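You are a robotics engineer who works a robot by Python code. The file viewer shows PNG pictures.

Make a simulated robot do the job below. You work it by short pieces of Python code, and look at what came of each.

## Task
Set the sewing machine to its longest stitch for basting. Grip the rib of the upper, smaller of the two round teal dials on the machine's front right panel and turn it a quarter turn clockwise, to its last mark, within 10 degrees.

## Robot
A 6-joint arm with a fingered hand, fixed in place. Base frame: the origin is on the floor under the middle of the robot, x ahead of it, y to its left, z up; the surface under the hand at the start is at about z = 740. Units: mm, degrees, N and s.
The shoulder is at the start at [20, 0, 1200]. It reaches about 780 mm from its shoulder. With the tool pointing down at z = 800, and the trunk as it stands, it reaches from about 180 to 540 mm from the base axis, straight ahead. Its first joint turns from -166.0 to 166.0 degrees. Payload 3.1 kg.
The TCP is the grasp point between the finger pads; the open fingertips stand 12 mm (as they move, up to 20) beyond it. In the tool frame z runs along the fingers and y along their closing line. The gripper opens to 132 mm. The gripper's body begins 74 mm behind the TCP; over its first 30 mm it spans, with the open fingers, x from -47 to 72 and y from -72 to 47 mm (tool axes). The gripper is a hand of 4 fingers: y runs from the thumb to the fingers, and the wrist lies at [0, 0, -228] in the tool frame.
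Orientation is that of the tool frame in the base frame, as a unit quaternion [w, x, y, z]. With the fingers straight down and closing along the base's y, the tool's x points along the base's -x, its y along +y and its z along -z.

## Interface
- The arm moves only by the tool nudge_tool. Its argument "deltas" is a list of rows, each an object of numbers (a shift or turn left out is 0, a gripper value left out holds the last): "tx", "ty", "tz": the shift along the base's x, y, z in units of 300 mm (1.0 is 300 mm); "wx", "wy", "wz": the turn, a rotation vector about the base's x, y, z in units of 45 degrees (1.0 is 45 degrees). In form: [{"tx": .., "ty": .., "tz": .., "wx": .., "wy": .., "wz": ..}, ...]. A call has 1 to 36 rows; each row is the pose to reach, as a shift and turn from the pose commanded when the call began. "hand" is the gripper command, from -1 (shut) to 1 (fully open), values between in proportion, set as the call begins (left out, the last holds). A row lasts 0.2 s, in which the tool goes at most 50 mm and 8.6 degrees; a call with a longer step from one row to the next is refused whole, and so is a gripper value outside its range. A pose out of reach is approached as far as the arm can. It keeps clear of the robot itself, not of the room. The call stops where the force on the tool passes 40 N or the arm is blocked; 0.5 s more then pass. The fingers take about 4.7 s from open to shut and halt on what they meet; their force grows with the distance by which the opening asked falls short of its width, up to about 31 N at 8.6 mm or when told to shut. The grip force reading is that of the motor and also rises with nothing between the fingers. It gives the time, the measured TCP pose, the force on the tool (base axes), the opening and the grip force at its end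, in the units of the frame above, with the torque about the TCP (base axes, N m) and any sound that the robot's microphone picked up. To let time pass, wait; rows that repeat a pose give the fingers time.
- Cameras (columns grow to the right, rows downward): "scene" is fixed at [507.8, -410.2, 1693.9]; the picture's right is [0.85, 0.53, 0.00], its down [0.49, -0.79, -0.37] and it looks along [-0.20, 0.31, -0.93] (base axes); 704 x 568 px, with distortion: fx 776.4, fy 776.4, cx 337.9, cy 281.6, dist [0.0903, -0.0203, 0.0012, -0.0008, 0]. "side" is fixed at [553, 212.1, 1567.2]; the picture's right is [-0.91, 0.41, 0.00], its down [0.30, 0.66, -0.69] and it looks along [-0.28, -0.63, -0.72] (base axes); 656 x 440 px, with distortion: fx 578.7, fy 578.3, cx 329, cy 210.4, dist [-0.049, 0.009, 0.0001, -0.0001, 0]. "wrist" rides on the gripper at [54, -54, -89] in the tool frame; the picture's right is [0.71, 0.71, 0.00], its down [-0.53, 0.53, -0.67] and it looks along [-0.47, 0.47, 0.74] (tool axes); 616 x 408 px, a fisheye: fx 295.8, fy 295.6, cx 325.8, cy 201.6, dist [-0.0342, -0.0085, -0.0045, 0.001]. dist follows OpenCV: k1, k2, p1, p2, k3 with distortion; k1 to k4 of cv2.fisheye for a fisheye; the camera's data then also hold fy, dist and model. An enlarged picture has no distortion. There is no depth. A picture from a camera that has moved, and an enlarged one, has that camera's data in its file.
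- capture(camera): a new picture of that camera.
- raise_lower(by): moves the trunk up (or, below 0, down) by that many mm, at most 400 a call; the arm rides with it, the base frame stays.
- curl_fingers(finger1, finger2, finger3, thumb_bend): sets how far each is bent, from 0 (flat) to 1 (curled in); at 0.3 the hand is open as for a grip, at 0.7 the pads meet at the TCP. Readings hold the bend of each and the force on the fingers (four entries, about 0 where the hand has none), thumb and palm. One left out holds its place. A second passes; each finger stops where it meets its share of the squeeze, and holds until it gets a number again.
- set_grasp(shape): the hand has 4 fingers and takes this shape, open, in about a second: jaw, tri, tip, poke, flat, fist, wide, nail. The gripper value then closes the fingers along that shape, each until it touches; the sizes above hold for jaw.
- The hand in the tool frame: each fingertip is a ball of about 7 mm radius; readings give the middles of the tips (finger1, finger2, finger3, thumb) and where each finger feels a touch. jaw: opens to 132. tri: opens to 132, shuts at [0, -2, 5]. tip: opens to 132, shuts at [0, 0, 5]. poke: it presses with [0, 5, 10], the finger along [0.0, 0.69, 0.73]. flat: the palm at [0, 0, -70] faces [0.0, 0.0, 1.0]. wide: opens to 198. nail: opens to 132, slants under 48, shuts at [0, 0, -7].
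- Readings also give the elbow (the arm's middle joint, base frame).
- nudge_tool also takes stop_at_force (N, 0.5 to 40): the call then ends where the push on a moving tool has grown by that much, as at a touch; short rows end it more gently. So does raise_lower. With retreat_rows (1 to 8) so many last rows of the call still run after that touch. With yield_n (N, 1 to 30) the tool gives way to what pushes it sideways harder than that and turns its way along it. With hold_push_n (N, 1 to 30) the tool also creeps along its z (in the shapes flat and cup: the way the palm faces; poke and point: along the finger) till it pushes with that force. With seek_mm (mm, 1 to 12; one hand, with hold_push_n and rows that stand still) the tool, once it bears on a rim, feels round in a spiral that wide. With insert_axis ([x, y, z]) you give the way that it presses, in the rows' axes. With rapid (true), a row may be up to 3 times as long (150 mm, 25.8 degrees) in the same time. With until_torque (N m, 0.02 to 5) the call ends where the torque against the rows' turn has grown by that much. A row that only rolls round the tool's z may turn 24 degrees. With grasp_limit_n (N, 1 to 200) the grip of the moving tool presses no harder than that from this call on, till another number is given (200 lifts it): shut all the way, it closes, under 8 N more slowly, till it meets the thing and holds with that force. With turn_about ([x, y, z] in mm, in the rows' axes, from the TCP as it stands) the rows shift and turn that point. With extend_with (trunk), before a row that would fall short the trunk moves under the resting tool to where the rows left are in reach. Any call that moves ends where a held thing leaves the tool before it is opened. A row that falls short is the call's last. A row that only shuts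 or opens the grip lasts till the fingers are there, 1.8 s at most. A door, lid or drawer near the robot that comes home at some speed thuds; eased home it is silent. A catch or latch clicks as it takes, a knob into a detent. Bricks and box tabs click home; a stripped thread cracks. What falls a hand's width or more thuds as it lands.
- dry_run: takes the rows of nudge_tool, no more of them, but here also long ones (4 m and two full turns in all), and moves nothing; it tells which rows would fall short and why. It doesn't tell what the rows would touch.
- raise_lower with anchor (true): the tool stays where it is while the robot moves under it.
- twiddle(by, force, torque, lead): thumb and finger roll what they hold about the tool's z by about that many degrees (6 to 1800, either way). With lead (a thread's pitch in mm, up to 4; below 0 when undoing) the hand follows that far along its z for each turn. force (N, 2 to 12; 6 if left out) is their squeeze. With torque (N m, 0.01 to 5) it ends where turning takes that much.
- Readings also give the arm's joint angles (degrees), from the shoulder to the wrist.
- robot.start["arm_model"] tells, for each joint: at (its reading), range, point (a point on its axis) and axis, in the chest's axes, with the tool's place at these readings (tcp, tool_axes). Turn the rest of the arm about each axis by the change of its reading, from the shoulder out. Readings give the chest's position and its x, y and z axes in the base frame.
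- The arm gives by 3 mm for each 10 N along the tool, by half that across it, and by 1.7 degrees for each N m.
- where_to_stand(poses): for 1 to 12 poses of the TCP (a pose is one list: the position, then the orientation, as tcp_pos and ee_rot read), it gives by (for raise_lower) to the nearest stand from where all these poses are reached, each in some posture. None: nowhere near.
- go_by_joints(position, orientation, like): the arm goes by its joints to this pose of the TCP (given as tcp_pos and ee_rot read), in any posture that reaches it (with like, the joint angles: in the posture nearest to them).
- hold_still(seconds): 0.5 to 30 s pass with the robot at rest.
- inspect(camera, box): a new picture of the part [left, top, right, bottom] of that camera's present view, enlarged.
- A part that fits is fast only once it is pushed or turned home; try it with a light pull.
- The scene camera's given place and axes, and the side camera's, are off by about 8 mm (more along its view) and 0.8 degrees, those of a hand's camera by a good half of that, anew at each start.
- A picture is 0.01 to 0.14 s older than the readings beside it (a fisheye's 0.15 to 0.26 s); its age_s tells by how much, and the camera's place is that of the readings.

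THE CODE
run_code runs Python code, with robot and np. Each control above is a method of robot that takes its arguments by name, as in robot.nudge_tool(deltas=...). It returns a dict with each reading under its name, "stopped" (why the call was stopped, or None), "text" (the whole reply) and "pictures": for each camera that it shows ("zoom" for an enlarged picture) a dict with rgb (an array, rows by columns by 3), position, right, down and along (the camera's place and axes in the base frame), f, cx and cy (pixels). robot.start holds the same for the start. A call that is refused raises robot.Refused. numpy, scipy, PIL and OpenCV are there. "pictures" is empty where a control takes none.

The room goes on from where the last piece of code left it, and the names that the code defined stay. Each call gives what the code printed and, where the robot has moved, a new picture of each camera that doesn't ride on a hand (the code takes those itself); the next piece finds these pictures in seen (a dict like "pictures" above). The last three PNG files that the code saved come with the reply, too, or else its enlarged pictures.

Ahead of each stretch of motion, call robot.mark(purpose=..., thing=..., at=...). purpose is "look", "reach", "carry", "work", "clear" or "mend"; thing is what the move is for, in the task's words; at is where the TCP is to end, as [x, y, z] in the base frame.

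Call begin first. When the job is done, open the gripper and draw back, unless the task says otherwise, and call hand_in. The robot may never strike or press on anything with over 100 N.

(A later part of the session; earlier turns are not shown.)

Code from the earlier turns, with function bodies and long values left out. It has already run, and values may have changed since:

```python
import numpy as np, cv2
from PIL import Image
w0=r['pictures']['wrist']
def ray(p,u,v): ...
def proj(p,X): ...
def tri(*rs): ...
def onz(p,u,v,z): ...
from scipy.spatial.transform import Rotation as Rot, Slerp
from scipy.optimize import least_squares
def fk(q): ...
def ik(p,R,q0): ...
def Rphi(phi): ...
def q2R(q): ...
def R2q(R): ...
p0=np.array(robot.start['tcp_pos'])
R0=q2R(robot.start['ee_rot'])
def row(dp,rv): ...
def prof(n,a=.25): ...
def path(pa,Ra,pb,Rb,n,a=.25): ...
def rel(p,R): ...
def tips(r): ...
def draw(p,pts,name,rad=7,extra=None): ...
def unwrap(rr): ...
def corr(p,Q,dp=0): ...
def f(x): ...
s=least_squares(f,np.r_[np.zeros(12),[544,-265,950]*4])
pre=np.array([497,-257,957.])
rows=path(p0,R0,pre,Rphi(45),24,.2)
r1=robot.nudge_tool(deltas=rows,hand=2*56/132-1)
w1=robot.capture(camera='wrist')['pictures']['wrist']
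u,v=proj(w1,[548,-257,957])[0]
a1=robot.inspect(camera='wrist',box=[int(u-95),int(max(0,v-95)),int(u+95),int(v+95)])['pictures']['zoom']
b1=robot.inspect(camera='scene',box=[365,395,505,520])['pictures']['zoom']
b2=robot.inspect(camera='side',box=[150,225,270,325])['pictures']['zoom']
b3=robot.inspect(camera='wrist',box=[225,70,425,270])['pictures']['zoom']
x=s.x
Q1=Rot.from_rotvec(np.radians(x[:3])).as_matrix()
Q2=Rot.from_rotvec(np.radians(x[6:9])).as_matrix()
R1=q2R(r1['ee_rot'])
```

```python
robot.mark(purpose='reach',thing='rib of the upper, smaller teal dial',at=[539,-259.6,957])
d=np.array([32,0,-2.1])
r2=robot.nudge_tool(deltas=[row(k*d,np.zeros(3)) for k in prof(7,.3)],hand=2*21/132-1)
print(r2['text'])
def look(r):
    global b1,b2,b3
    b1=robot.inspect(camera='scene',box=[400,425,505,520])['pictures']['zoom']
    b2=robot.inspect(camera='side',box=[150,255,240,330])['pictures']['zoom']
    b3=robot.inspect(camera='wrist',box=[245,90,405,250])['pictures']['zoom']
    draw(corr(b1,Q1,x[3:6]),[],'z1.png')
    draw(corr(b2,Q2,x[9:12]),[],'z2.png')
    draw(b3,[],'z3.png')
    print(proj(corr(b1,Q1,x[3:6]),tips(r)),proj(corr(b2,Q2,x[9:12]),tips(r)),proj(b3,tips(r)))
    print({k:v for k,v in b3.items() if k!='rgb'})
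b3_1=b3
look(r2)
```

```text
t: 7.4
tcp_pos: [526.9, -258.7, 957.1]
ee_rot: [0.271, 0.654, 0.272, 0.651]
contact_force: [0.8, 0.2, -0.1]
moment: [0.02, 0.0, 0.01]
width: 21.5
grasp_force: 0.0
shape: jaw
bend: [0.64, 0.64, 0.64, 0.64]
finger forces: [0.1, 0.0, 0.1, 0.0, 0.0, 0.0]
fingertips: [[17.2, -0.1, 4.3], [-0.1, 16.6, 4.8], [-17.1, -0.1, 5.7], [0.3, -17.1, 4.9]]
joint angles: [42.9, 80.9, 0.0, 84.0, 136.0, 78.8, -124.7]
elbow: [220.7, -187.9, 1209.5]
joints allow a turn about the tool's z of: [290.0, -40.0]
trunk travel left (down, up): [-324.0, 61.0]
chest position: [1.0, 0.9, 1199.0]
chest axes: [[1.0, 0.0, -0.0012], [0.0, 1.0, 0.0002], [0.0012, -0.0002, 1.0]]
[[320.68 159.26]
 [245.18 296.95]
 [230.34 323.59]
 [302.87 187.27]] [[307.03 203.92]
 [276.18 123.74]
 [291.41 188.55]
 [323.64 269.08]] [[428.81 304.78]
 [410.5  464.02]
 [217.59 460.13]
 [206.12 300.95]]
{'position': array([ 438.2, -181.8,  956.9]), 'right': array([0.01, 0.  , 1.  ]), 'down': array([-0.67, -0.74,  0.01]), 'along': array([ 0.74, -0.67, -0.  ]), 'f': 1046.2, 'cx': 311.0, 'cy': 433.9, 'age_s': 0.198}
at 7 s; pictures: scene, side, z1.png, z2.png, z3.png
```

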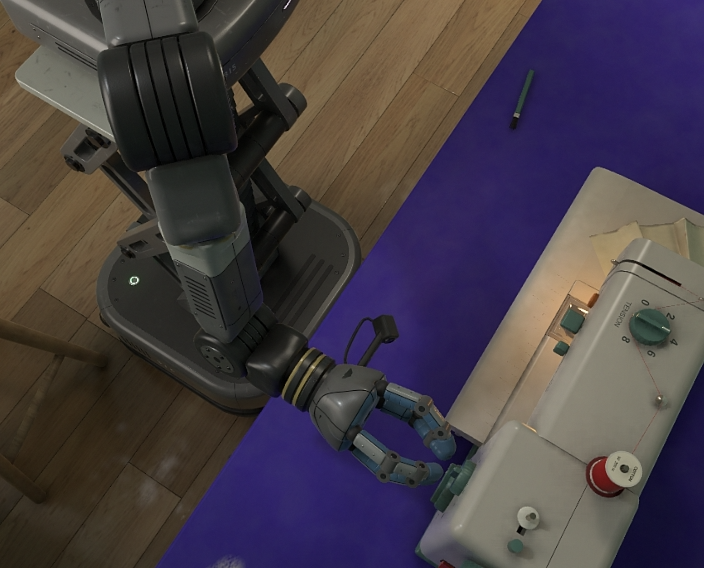

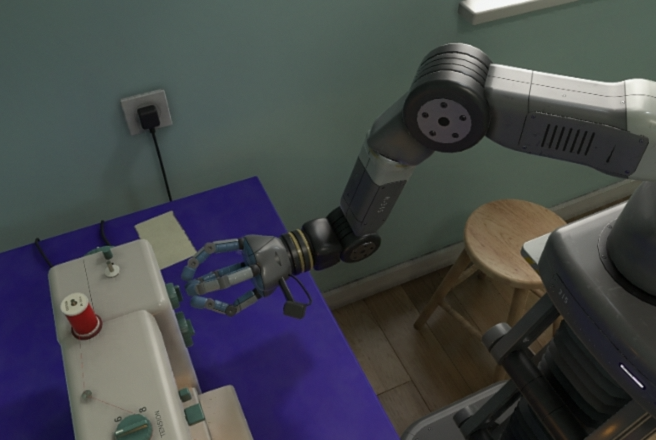

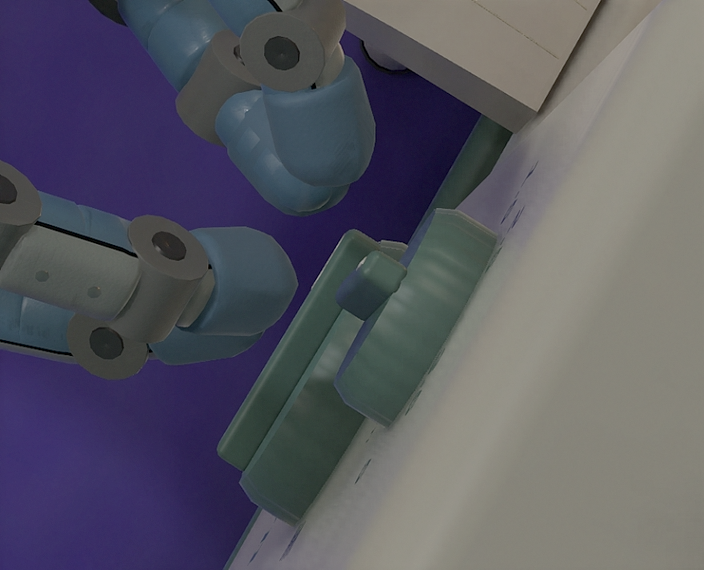

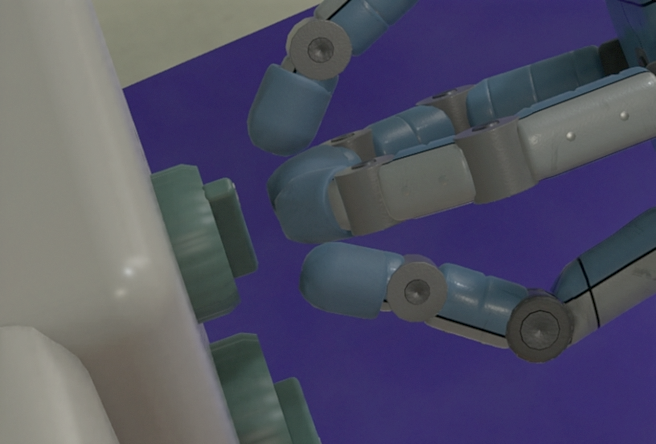

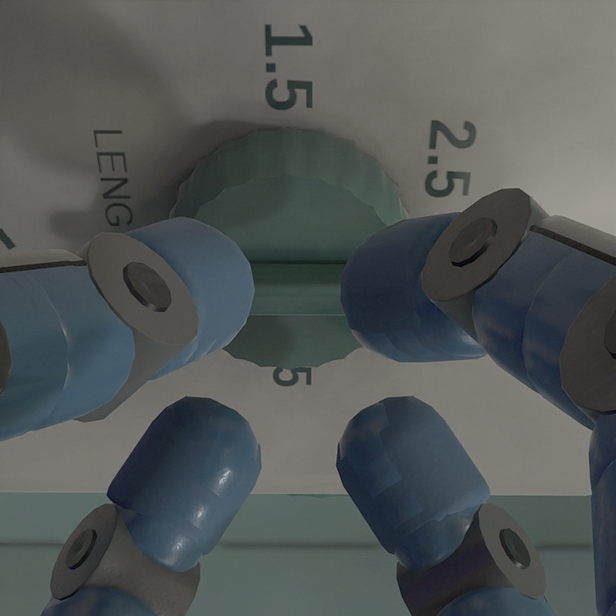

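```python
xs=[2,4.5,6.5,8,9,9.8,10.5,11.2,11.9,12.6,13.3,14,14.7,15.4]
rows=[row([xx,0,-min(1,xx/6.5)*1.0],np.zeros(3)) for xx in xs]
r3=robot.nudge_tool(deltas=rows,stop_at_force=2.0)
print(r3['text'])
look(r3)
```

```text
t: 10.6
tcp_pos: [540.5, -259.7, 956.4]
ee_rot: [0.271, 0.654, 0.272, 0.651]
contact_force: [0.8, -0.2, 0.0]
moment: [-0.01, -0.01, -0.01]
width: 21.6
grasp_force: 0.1
shape: jaw
bend: [0.64, 0.64, 0.64, 0.64]
finger forces: [0.0, 0.3, 0.0, 0.0, 0.1, 0.0]
fingertips: [[17.2, -0.1, 4.3], [-0.1, 16.6, 4.8], [-17.1, -0.1, 5.7], [0.3, -17.1, 4.9]]
joint angles: [41.6, 81.9, 0.0, 80.7, 136.9, 76.9, -123.4]
elbow: [225.0, -183.1, 1207.9]
joints allow a turn about the tool's z of: [290.0, -40.0]
trunk travel left (down, up): [-324.0, 61.0]
chest position: [0.9, 0.9, 1199.0]
chest axes: [[1.0, 0.0, -0.0011], [0.0, 1.0, 0.0001], [0.0011, -0.0001, 1.0]]
stopped in row 13: the force on the tool changed by as much as was asked; the commanded pose now lies on the row's line, as far along as the tool got
[[394.79 213.94]
 [319.82 352.65]
 [302.71 377.71]
 [374.71 240.4 ]] [[244.07 223.9 ]
 [214.4  143.  ]
 [231.09 207.61]
 [262.21 288.83]] [[445.92 302.94]
 [425.58 462.52]
 [232.47 458.89]
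 [223.05 299.4 ]]
{'position': array([ 451.7, -183. ,  954.3]), 'right': array([0.01, 0.  , 1.  ]), 'down': array([-0.67, -0.75,  0.  ]), 'along': array([ 0.75, -0.67, -0.  ]), 'f': 1046.2, 'cx': 311.0, 'cy': 433.9, 'age_s': 0.18}
at 11 s; pictures: scene, side, z1.png, z2.png, z3.png
```

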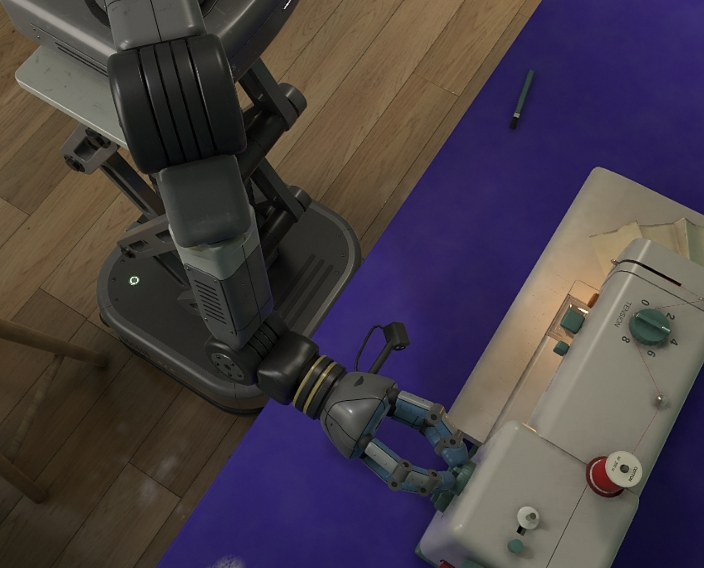

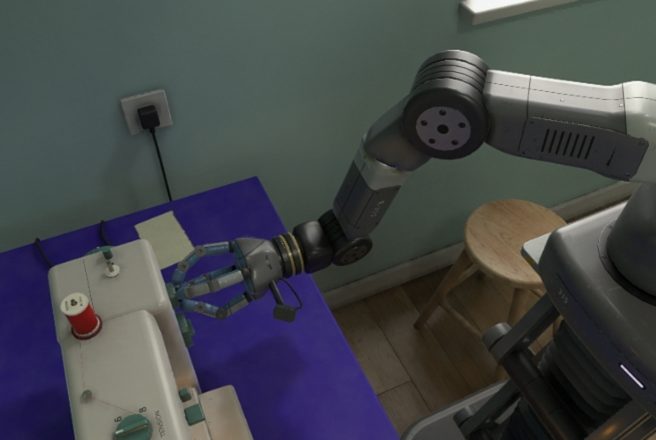

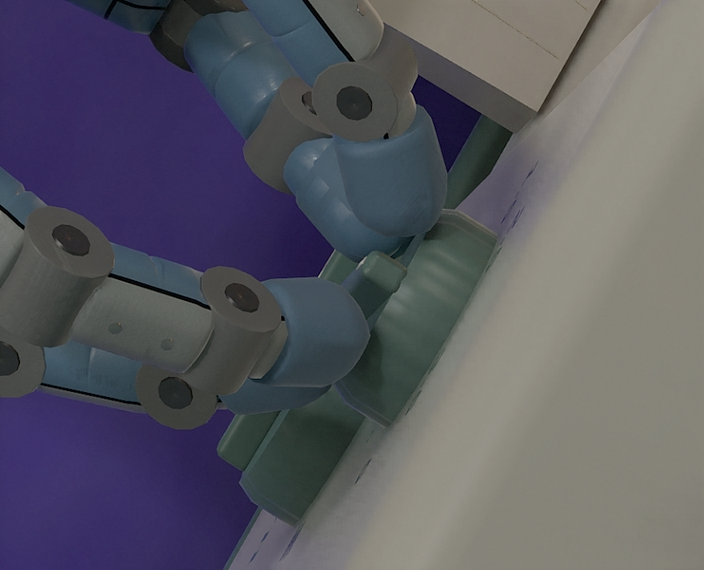

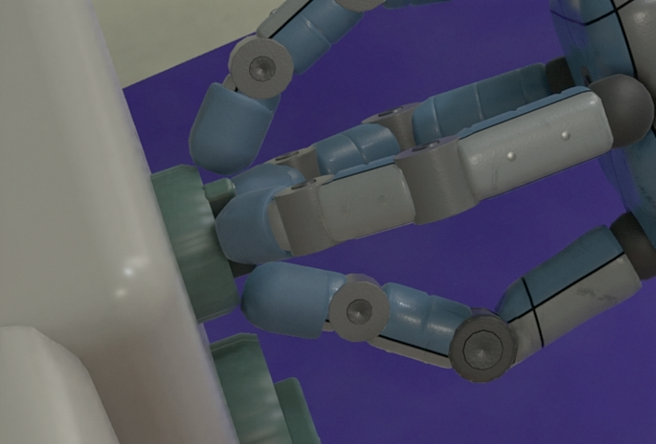

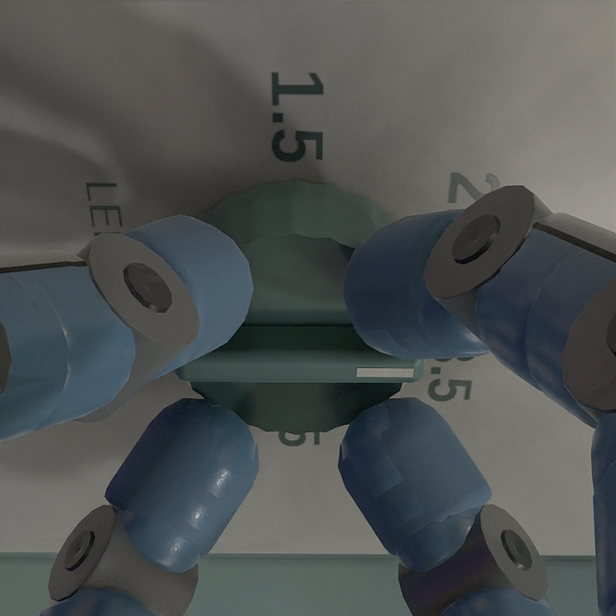

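```python
r4=robot.nudge_tool(deltas=[row([0,0,0],np.zeros(3))],hand=-1,grasp_limit_n=16)
print(r4['text'])
look(r4)
```

```text
t: 12.2
tcp_pos: [539.5, -260.9, 956.0]
ee_rot: [0.271, 0.654, 0.272, 0.652]
contact_force: [-2.8, -1.7, 1.7]
mean force: [-2.14, -0.73, 0.85]
moment: [0.01, -0.06, -0.03]
width: 10.9
grasp_force: 16.1
shape: jaw
bend: [0.69, 0.7, 0.71, 0.66]
finger forces: [15.4, 16.5, 15.2, 0.0, 10.5, 0.0]
fingertips: [[10.4, -1.2, 5.3], [0.0, 7.7, 5.1], [-7.9, -0.2, 4.4], [0.0, -10.3, 2.8]]
touch: [[8.5, 3.8, 9.1], [1.7, 6.1, 10.0], [-5.1, -1.6, 9.1], [-3.3, -8.8, 8.6]]
joint angles: [41.7, 81.9, 0.0, 80.8, 136.9, 77.0, -123.4]
elbow: [225.0, -183.1, 1207.9]
joints allow a turn about the tool's z of: [290.0, -40.0]
trunk travel left (down, up): [-324.0, 61.0]
chest position: [1.1, 0.0, 1199.0]
chest axes: [[1.0, 0.0, -0.0006], [0.0, 1.0, 0.0003], [0.0006, -0.0003, 1.0]]
[[372.1  249.46]
 [326.33 326.68]
 [312.27 334.33]
 [342.01 259.54]] [[243.26 221.8 ]
 [229.32 177.48]
 [242.11 206.34]
 [265.26 251.42]] [[380.15 331.68]
 [366.49 425.86]
 [272.12 429.9 ]
 [254.22 352.37]]
{'position': array([ 451.6, -184.2,  955.2]), 'right': array([0., 0., 1.]), 'down': array([-0.67, -0.74,  0.  ]), 'along': array([ 0.74, -0.67, -0.  ]), 'f': 1046.2, 'cx': 311.0, 'cy': 433.9, 'age_s': 0.203}
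at 12 s; pictures: scene, side, z1.png, z2.png, z3.png
```

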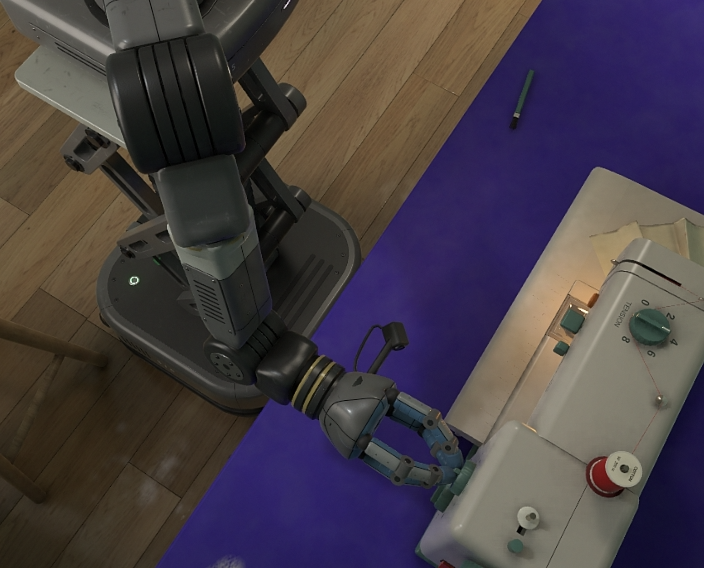

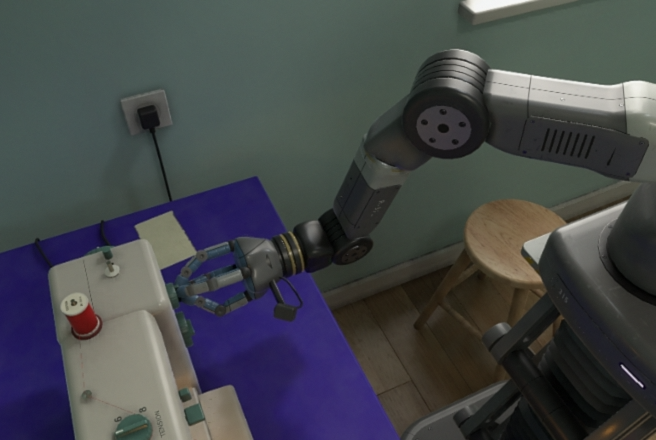

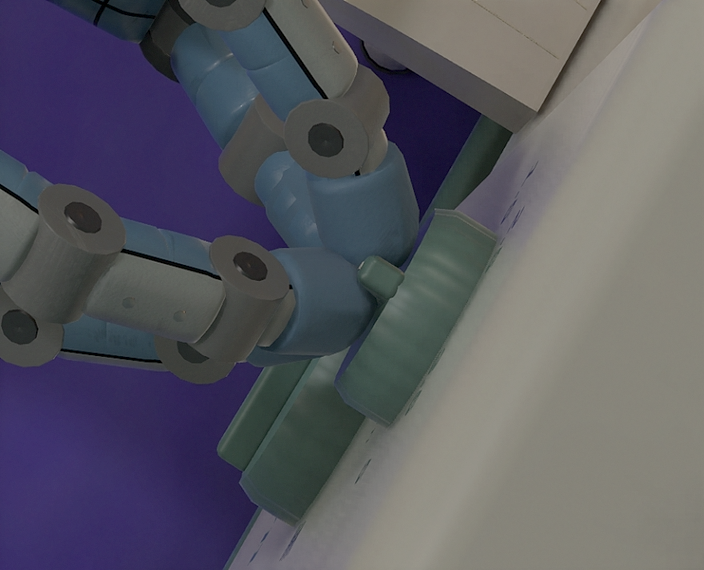

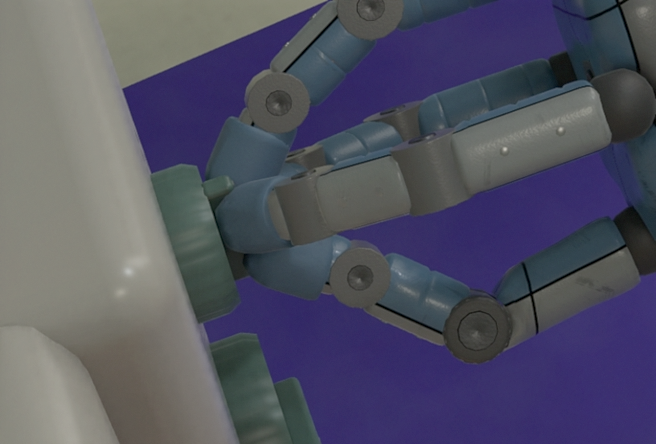

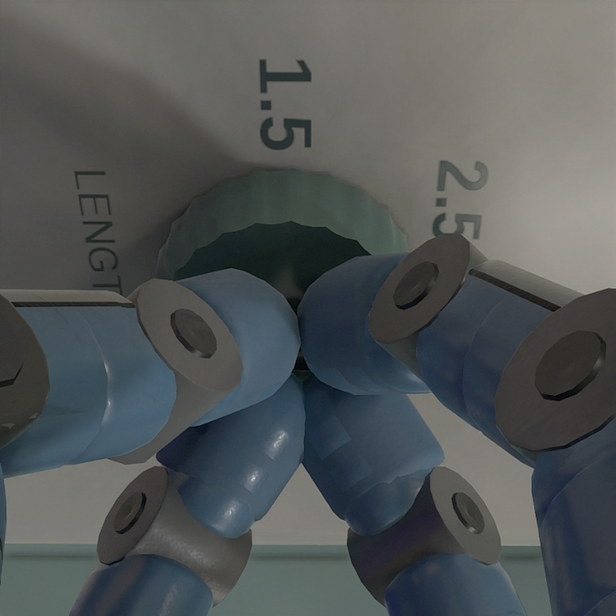

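```python
robot.mark(purpose='work',thing='upper, smaller teal dial: a quarter turn clockwise to its last mark',at=[540,-260,956])
rows=[row([0,0,0],[90*k,0,0]) for k in prof(16,.25)]
r5=robot.nudge_tool(deltas=rows,until_torque=0.4)
print(r5['text'])
look(r5)
```

```text
t: 15.6
tcp_pos: [539.3, -260.2, 953.5]
ee_rot: [-0.267, 0.656, -0.269, 0.653]
contact_force: [-2.9, -2.4, -0.3]
moment: [-0.33, 0.03, -0.02]
width: 10.9
grasp_force: 16.0
shape: jaw
bend: [0.68, 0.7, 0.7, 0.66]
finger forces: [27.9, 13.6, 30.1, 0.1, 8.1, 0.0]
fingertips: [[10.4, -1.2, 5.3], [-0.4, 6.9, 4.2], [-7.9, -0.2, 4.4], [-0.3, -8.5, 1.3]]
touch: [[8.1, 2.5, 10.6], [1.8, 4.3, 8.1], [-6.3, -3.5, 9.4], [-3.9, -8.9, 9.1]]
joint angles: [41.8, 82.2, 0.0, 80.5, 136.8, 77.0, -33.8]
elbow: [228.0, -183.7, 1203.8]
joints allow a turn about the tool's z of: [200.0, -140.0]
trunk travel left (down, up): [-324.0, 61.0]
chest position: [2.3, -1.5, 1198.9]
chest axes: [[1.0, -0.0001, -0.001], [0.0001, 1.0, 0.0008], [0.001, -0.0008, 1.0]]
heard: click, click
[[325.67 328.26]
 [313.1  326.13]
 [346.47 270.01]
 [341.29 244.89]] [[228.64 175.66]
 [247.29 215.93]
 [258.53 252.42]
 [263.53 219.64]] [[370.31 317.14]
 [350.19 415.08]
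 [263.   415.68]
 [254.37 356.49]]
{'position': array([ 450.4, -259.5, 1029.8]), 'right': array([ 0.  , -1.  ,  0.01]), 'down': array([-0.67, -0.01, -0.74]), 'along': array([ 0.74, -0.01, -0.67]), 'f': 1046.2, 'cx': 311.0, 'cy': 433.9, 'age_s': 0.195}
at 16 s; pictures: scene, side, z1.png, z2.png, z3.png
```

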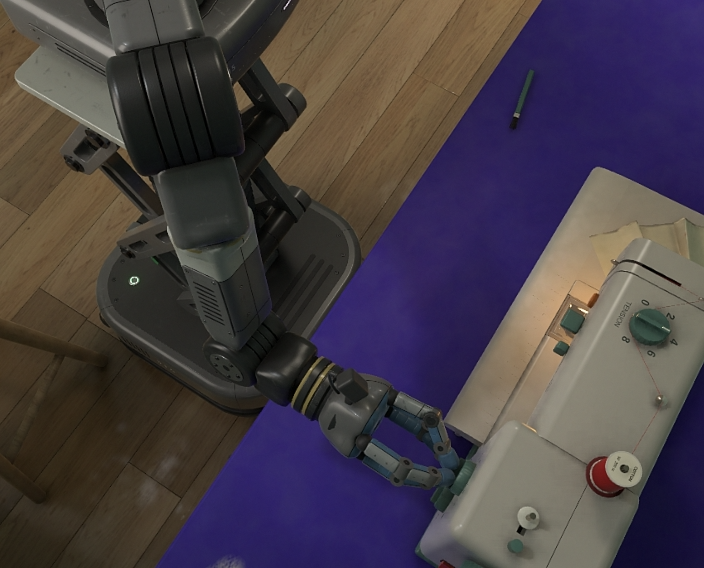

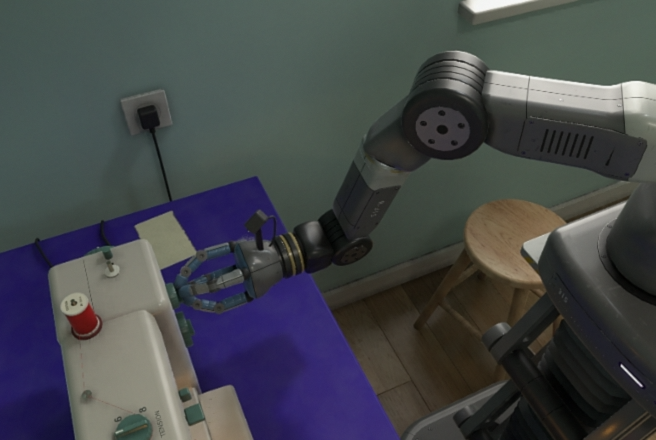

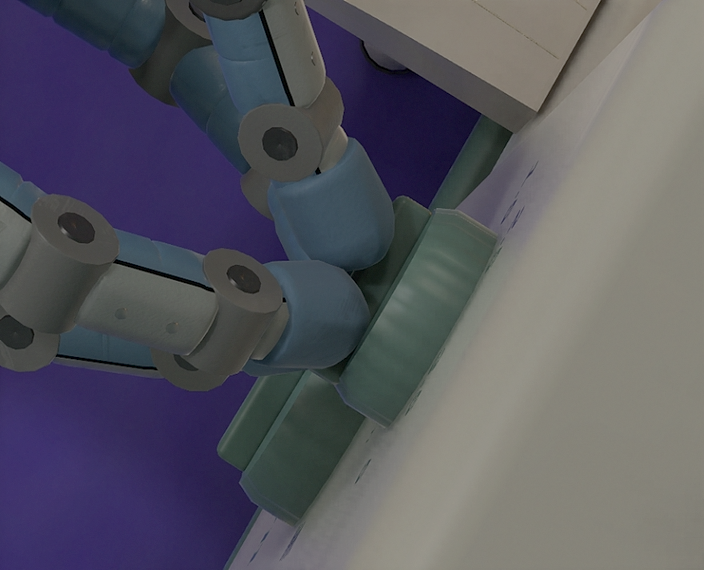

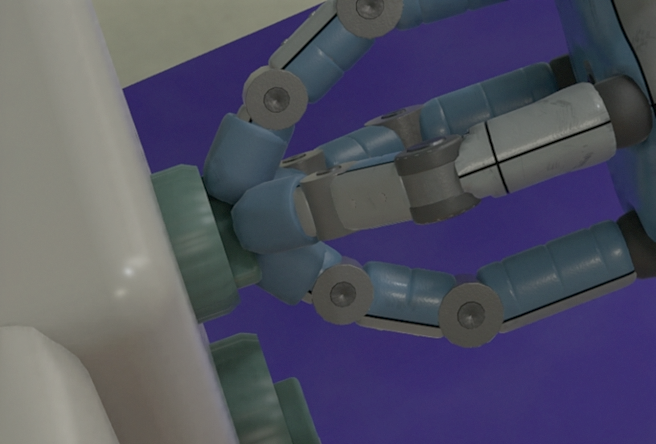

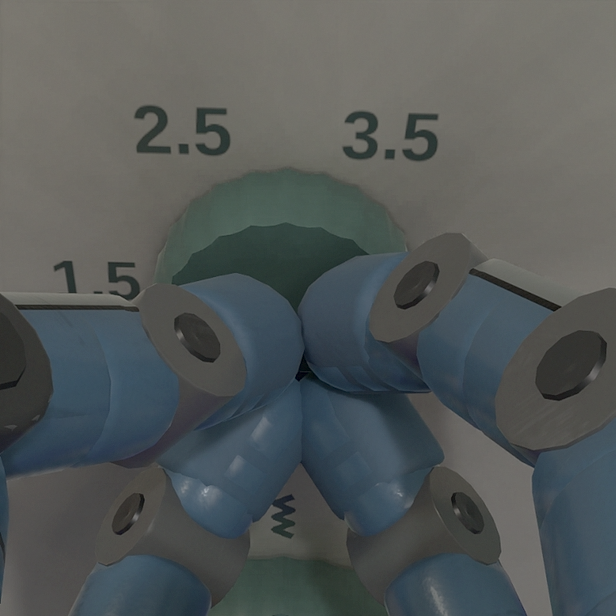

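```python
C=(x[12:15]+x[15:18])/2
E,e=tri(ray(corr(b1,Q1,x[3:6]),397,200),ray(corr(b2,Q2,x[9:12]),260,276))
print(C,E,e,E-C, np.degrees(np.arctan2((E-C)[1],-(E-C)[2])))
for a in (70,80,90,100):
    P=C+15*np.array([0,np.sin(np.radians(a)),-np.cos(np.radians(a))]);P2=2*C-P
    print(a,proj(corr(b1,Q1,x[3:6]),[P,P2]).ravel(),proj(corr(b2,Q2,x[9:12]),[P,P2]).ravel())
```

```text
[ 544.88 -256.93  956.62] [ 544.9 -242.6  955.6] [0.2, 0.2] [ 0.02 14.33 -1.02] 85.93897713443133
70 [393.02 206.39 312.99 354.03] [263.85 285.71 222.54 161.21]
80 [397.55 200.01 308.6  360.09] [262.53 281.4  223.96 165.81]
90 [400.79 195.98 305.61 363.65] [260.59 275.26 225.95 172.11]
100 [402.61 194.45 304.1  364.61] [258.11 267.48 228.44 179.89]
at 16 s; pictures: none, as the robot has not moved
```

```python
robot.mark(purpose='clear',thing='upper, smaller teal dial',at=[455,-260,955])
rows=[row([0,0,0],np.zeros(3))]*3+[row([-85*k,0,0],np.zeros(3)) for k in prof(12,.35)]
print(robot.dry_run(deltas=rows)['text'])
r6=robot.nudge_tool(deltas=rows,hand=1)
print(r6['text'])
w2=robot.capture(camera='wrist')['pictures']['wrist']
Image.fromarray(w2['rgb']).resize((1232,816),Image.LANCZOS).save('w1.png')
u,v=proj(w2,[548,-260,956])[0];print(u,v)
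a2=robot.inspect(camera='wrist',box=[int(u-65),int(max(0,v-65)),int(u+65),int(v+65)])['pictures']['zoom']
draw(a2,[],'z1.png')
a3=robot.inspect(camera='scene',box=[420,445,500,520])['pictures']['zoom'];draw(a3,[],'z2.png')
```

```text
every row is in reach
fingertips at the last pose, as now bent (base frame): [[460.0, -265.0, 962.0], [460.0, -263.0, 950.0], [459.0, -253.0, 950.0], [457.0, -252.0, 962.0]]
t: 20.8
tcp_pos: [454.5, -258.6, 957.0]
ee_rot: [-0.27, 0.655, -0.271, 0.651]
contact_force: [0.2, 0.2, -0.7]
moment: [-0.01, -0.02, -0.03]
width: 132.0
grasp_force: 0.0
shape: jaw
bend: [0.3, 0.3, 0.29, 0.3]
finger forces: [0.0, 0.0, 0.1, 0.0, 0.0, 0.0]
fingertips: [[73.3, -0.4, 4.9], [-0.5, 73.0, 4.3], [-72.6, 0.3, 5.7], [-0.4, -72.9, 4.8]]
joint angles: [51.4, 77.9, 0.0, 97.6, 128.5, 86.9, -41.5]
elbow: [190.5, -214.5, 1224.6]
joints allow a turn about the tool's z of: [210.0, -130.0]
trunk travel left (down, up): [-325.0, 61.0]
chest position: [2.1, -1.0, 1200.1]
chest axes: [[1.0, 0.0, -0.001], [0.0, 1.0, 0.0002], [0.001, -0.0002, 1.0]]
327.40395774963883 102.14893432660537
at 21 s; pictures: scene, side, w1.png, z1.png, z2.png
```

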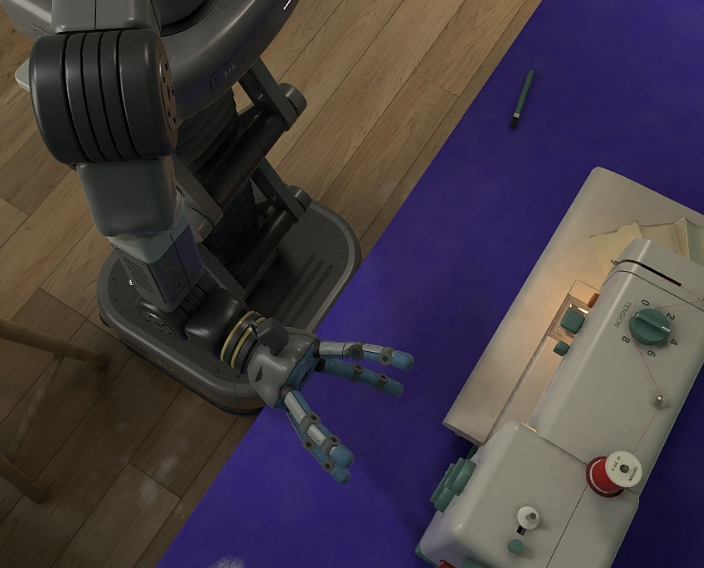

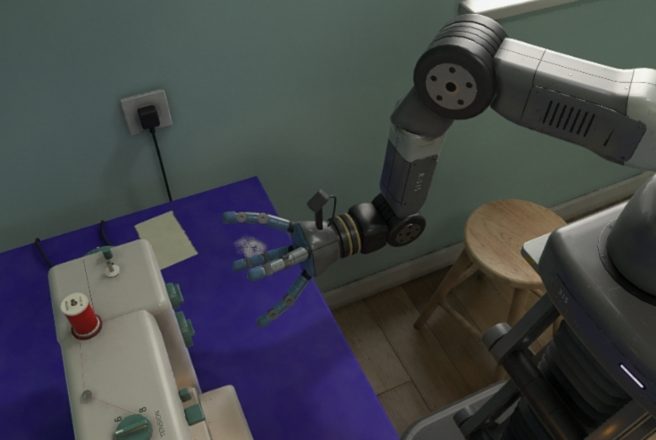

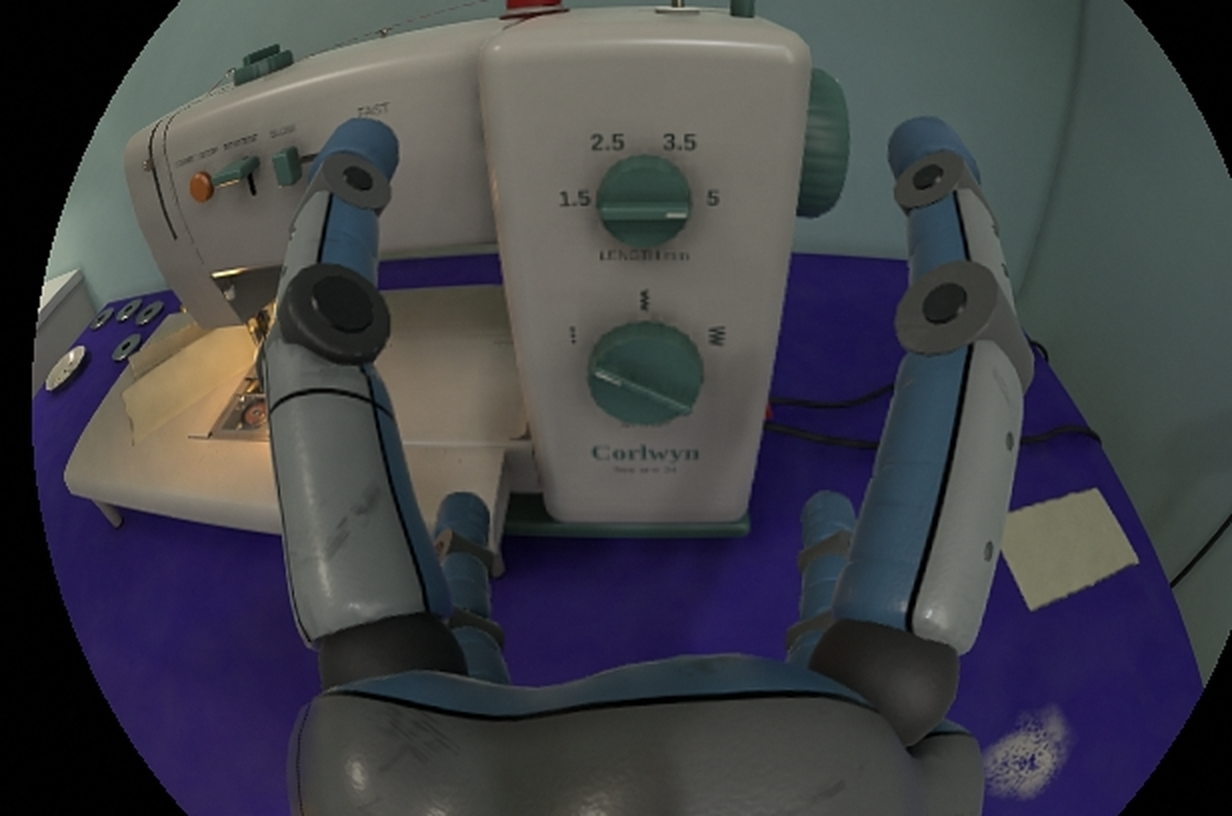

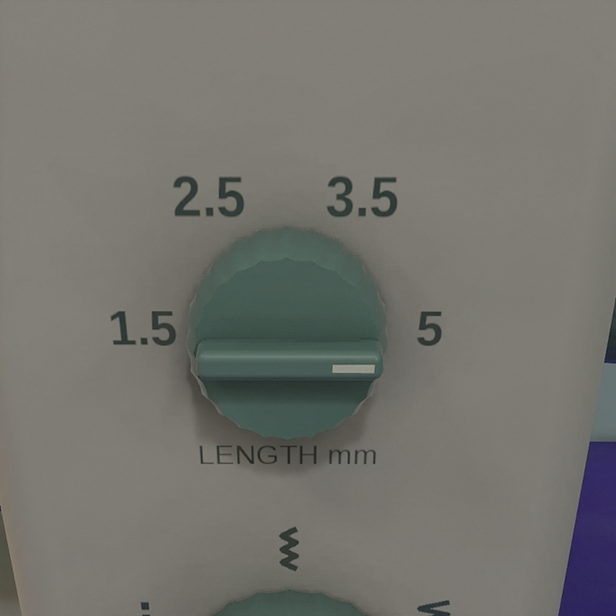

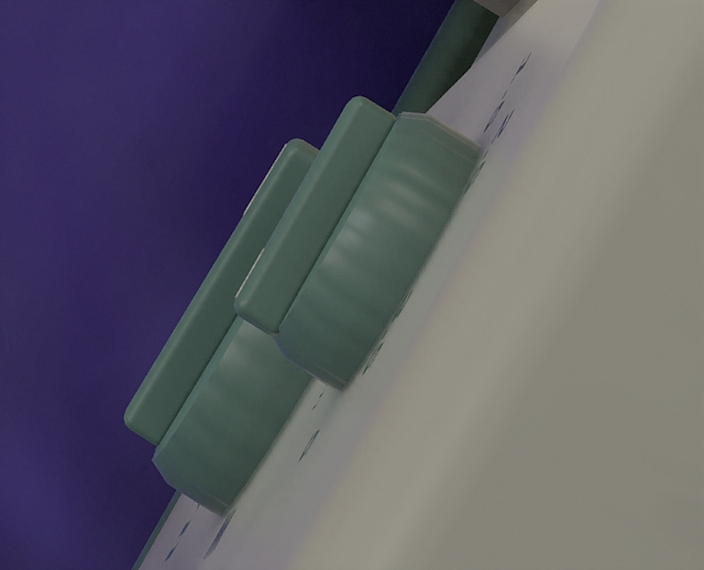

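Request:
hand_in()

```text
Handed in.
```

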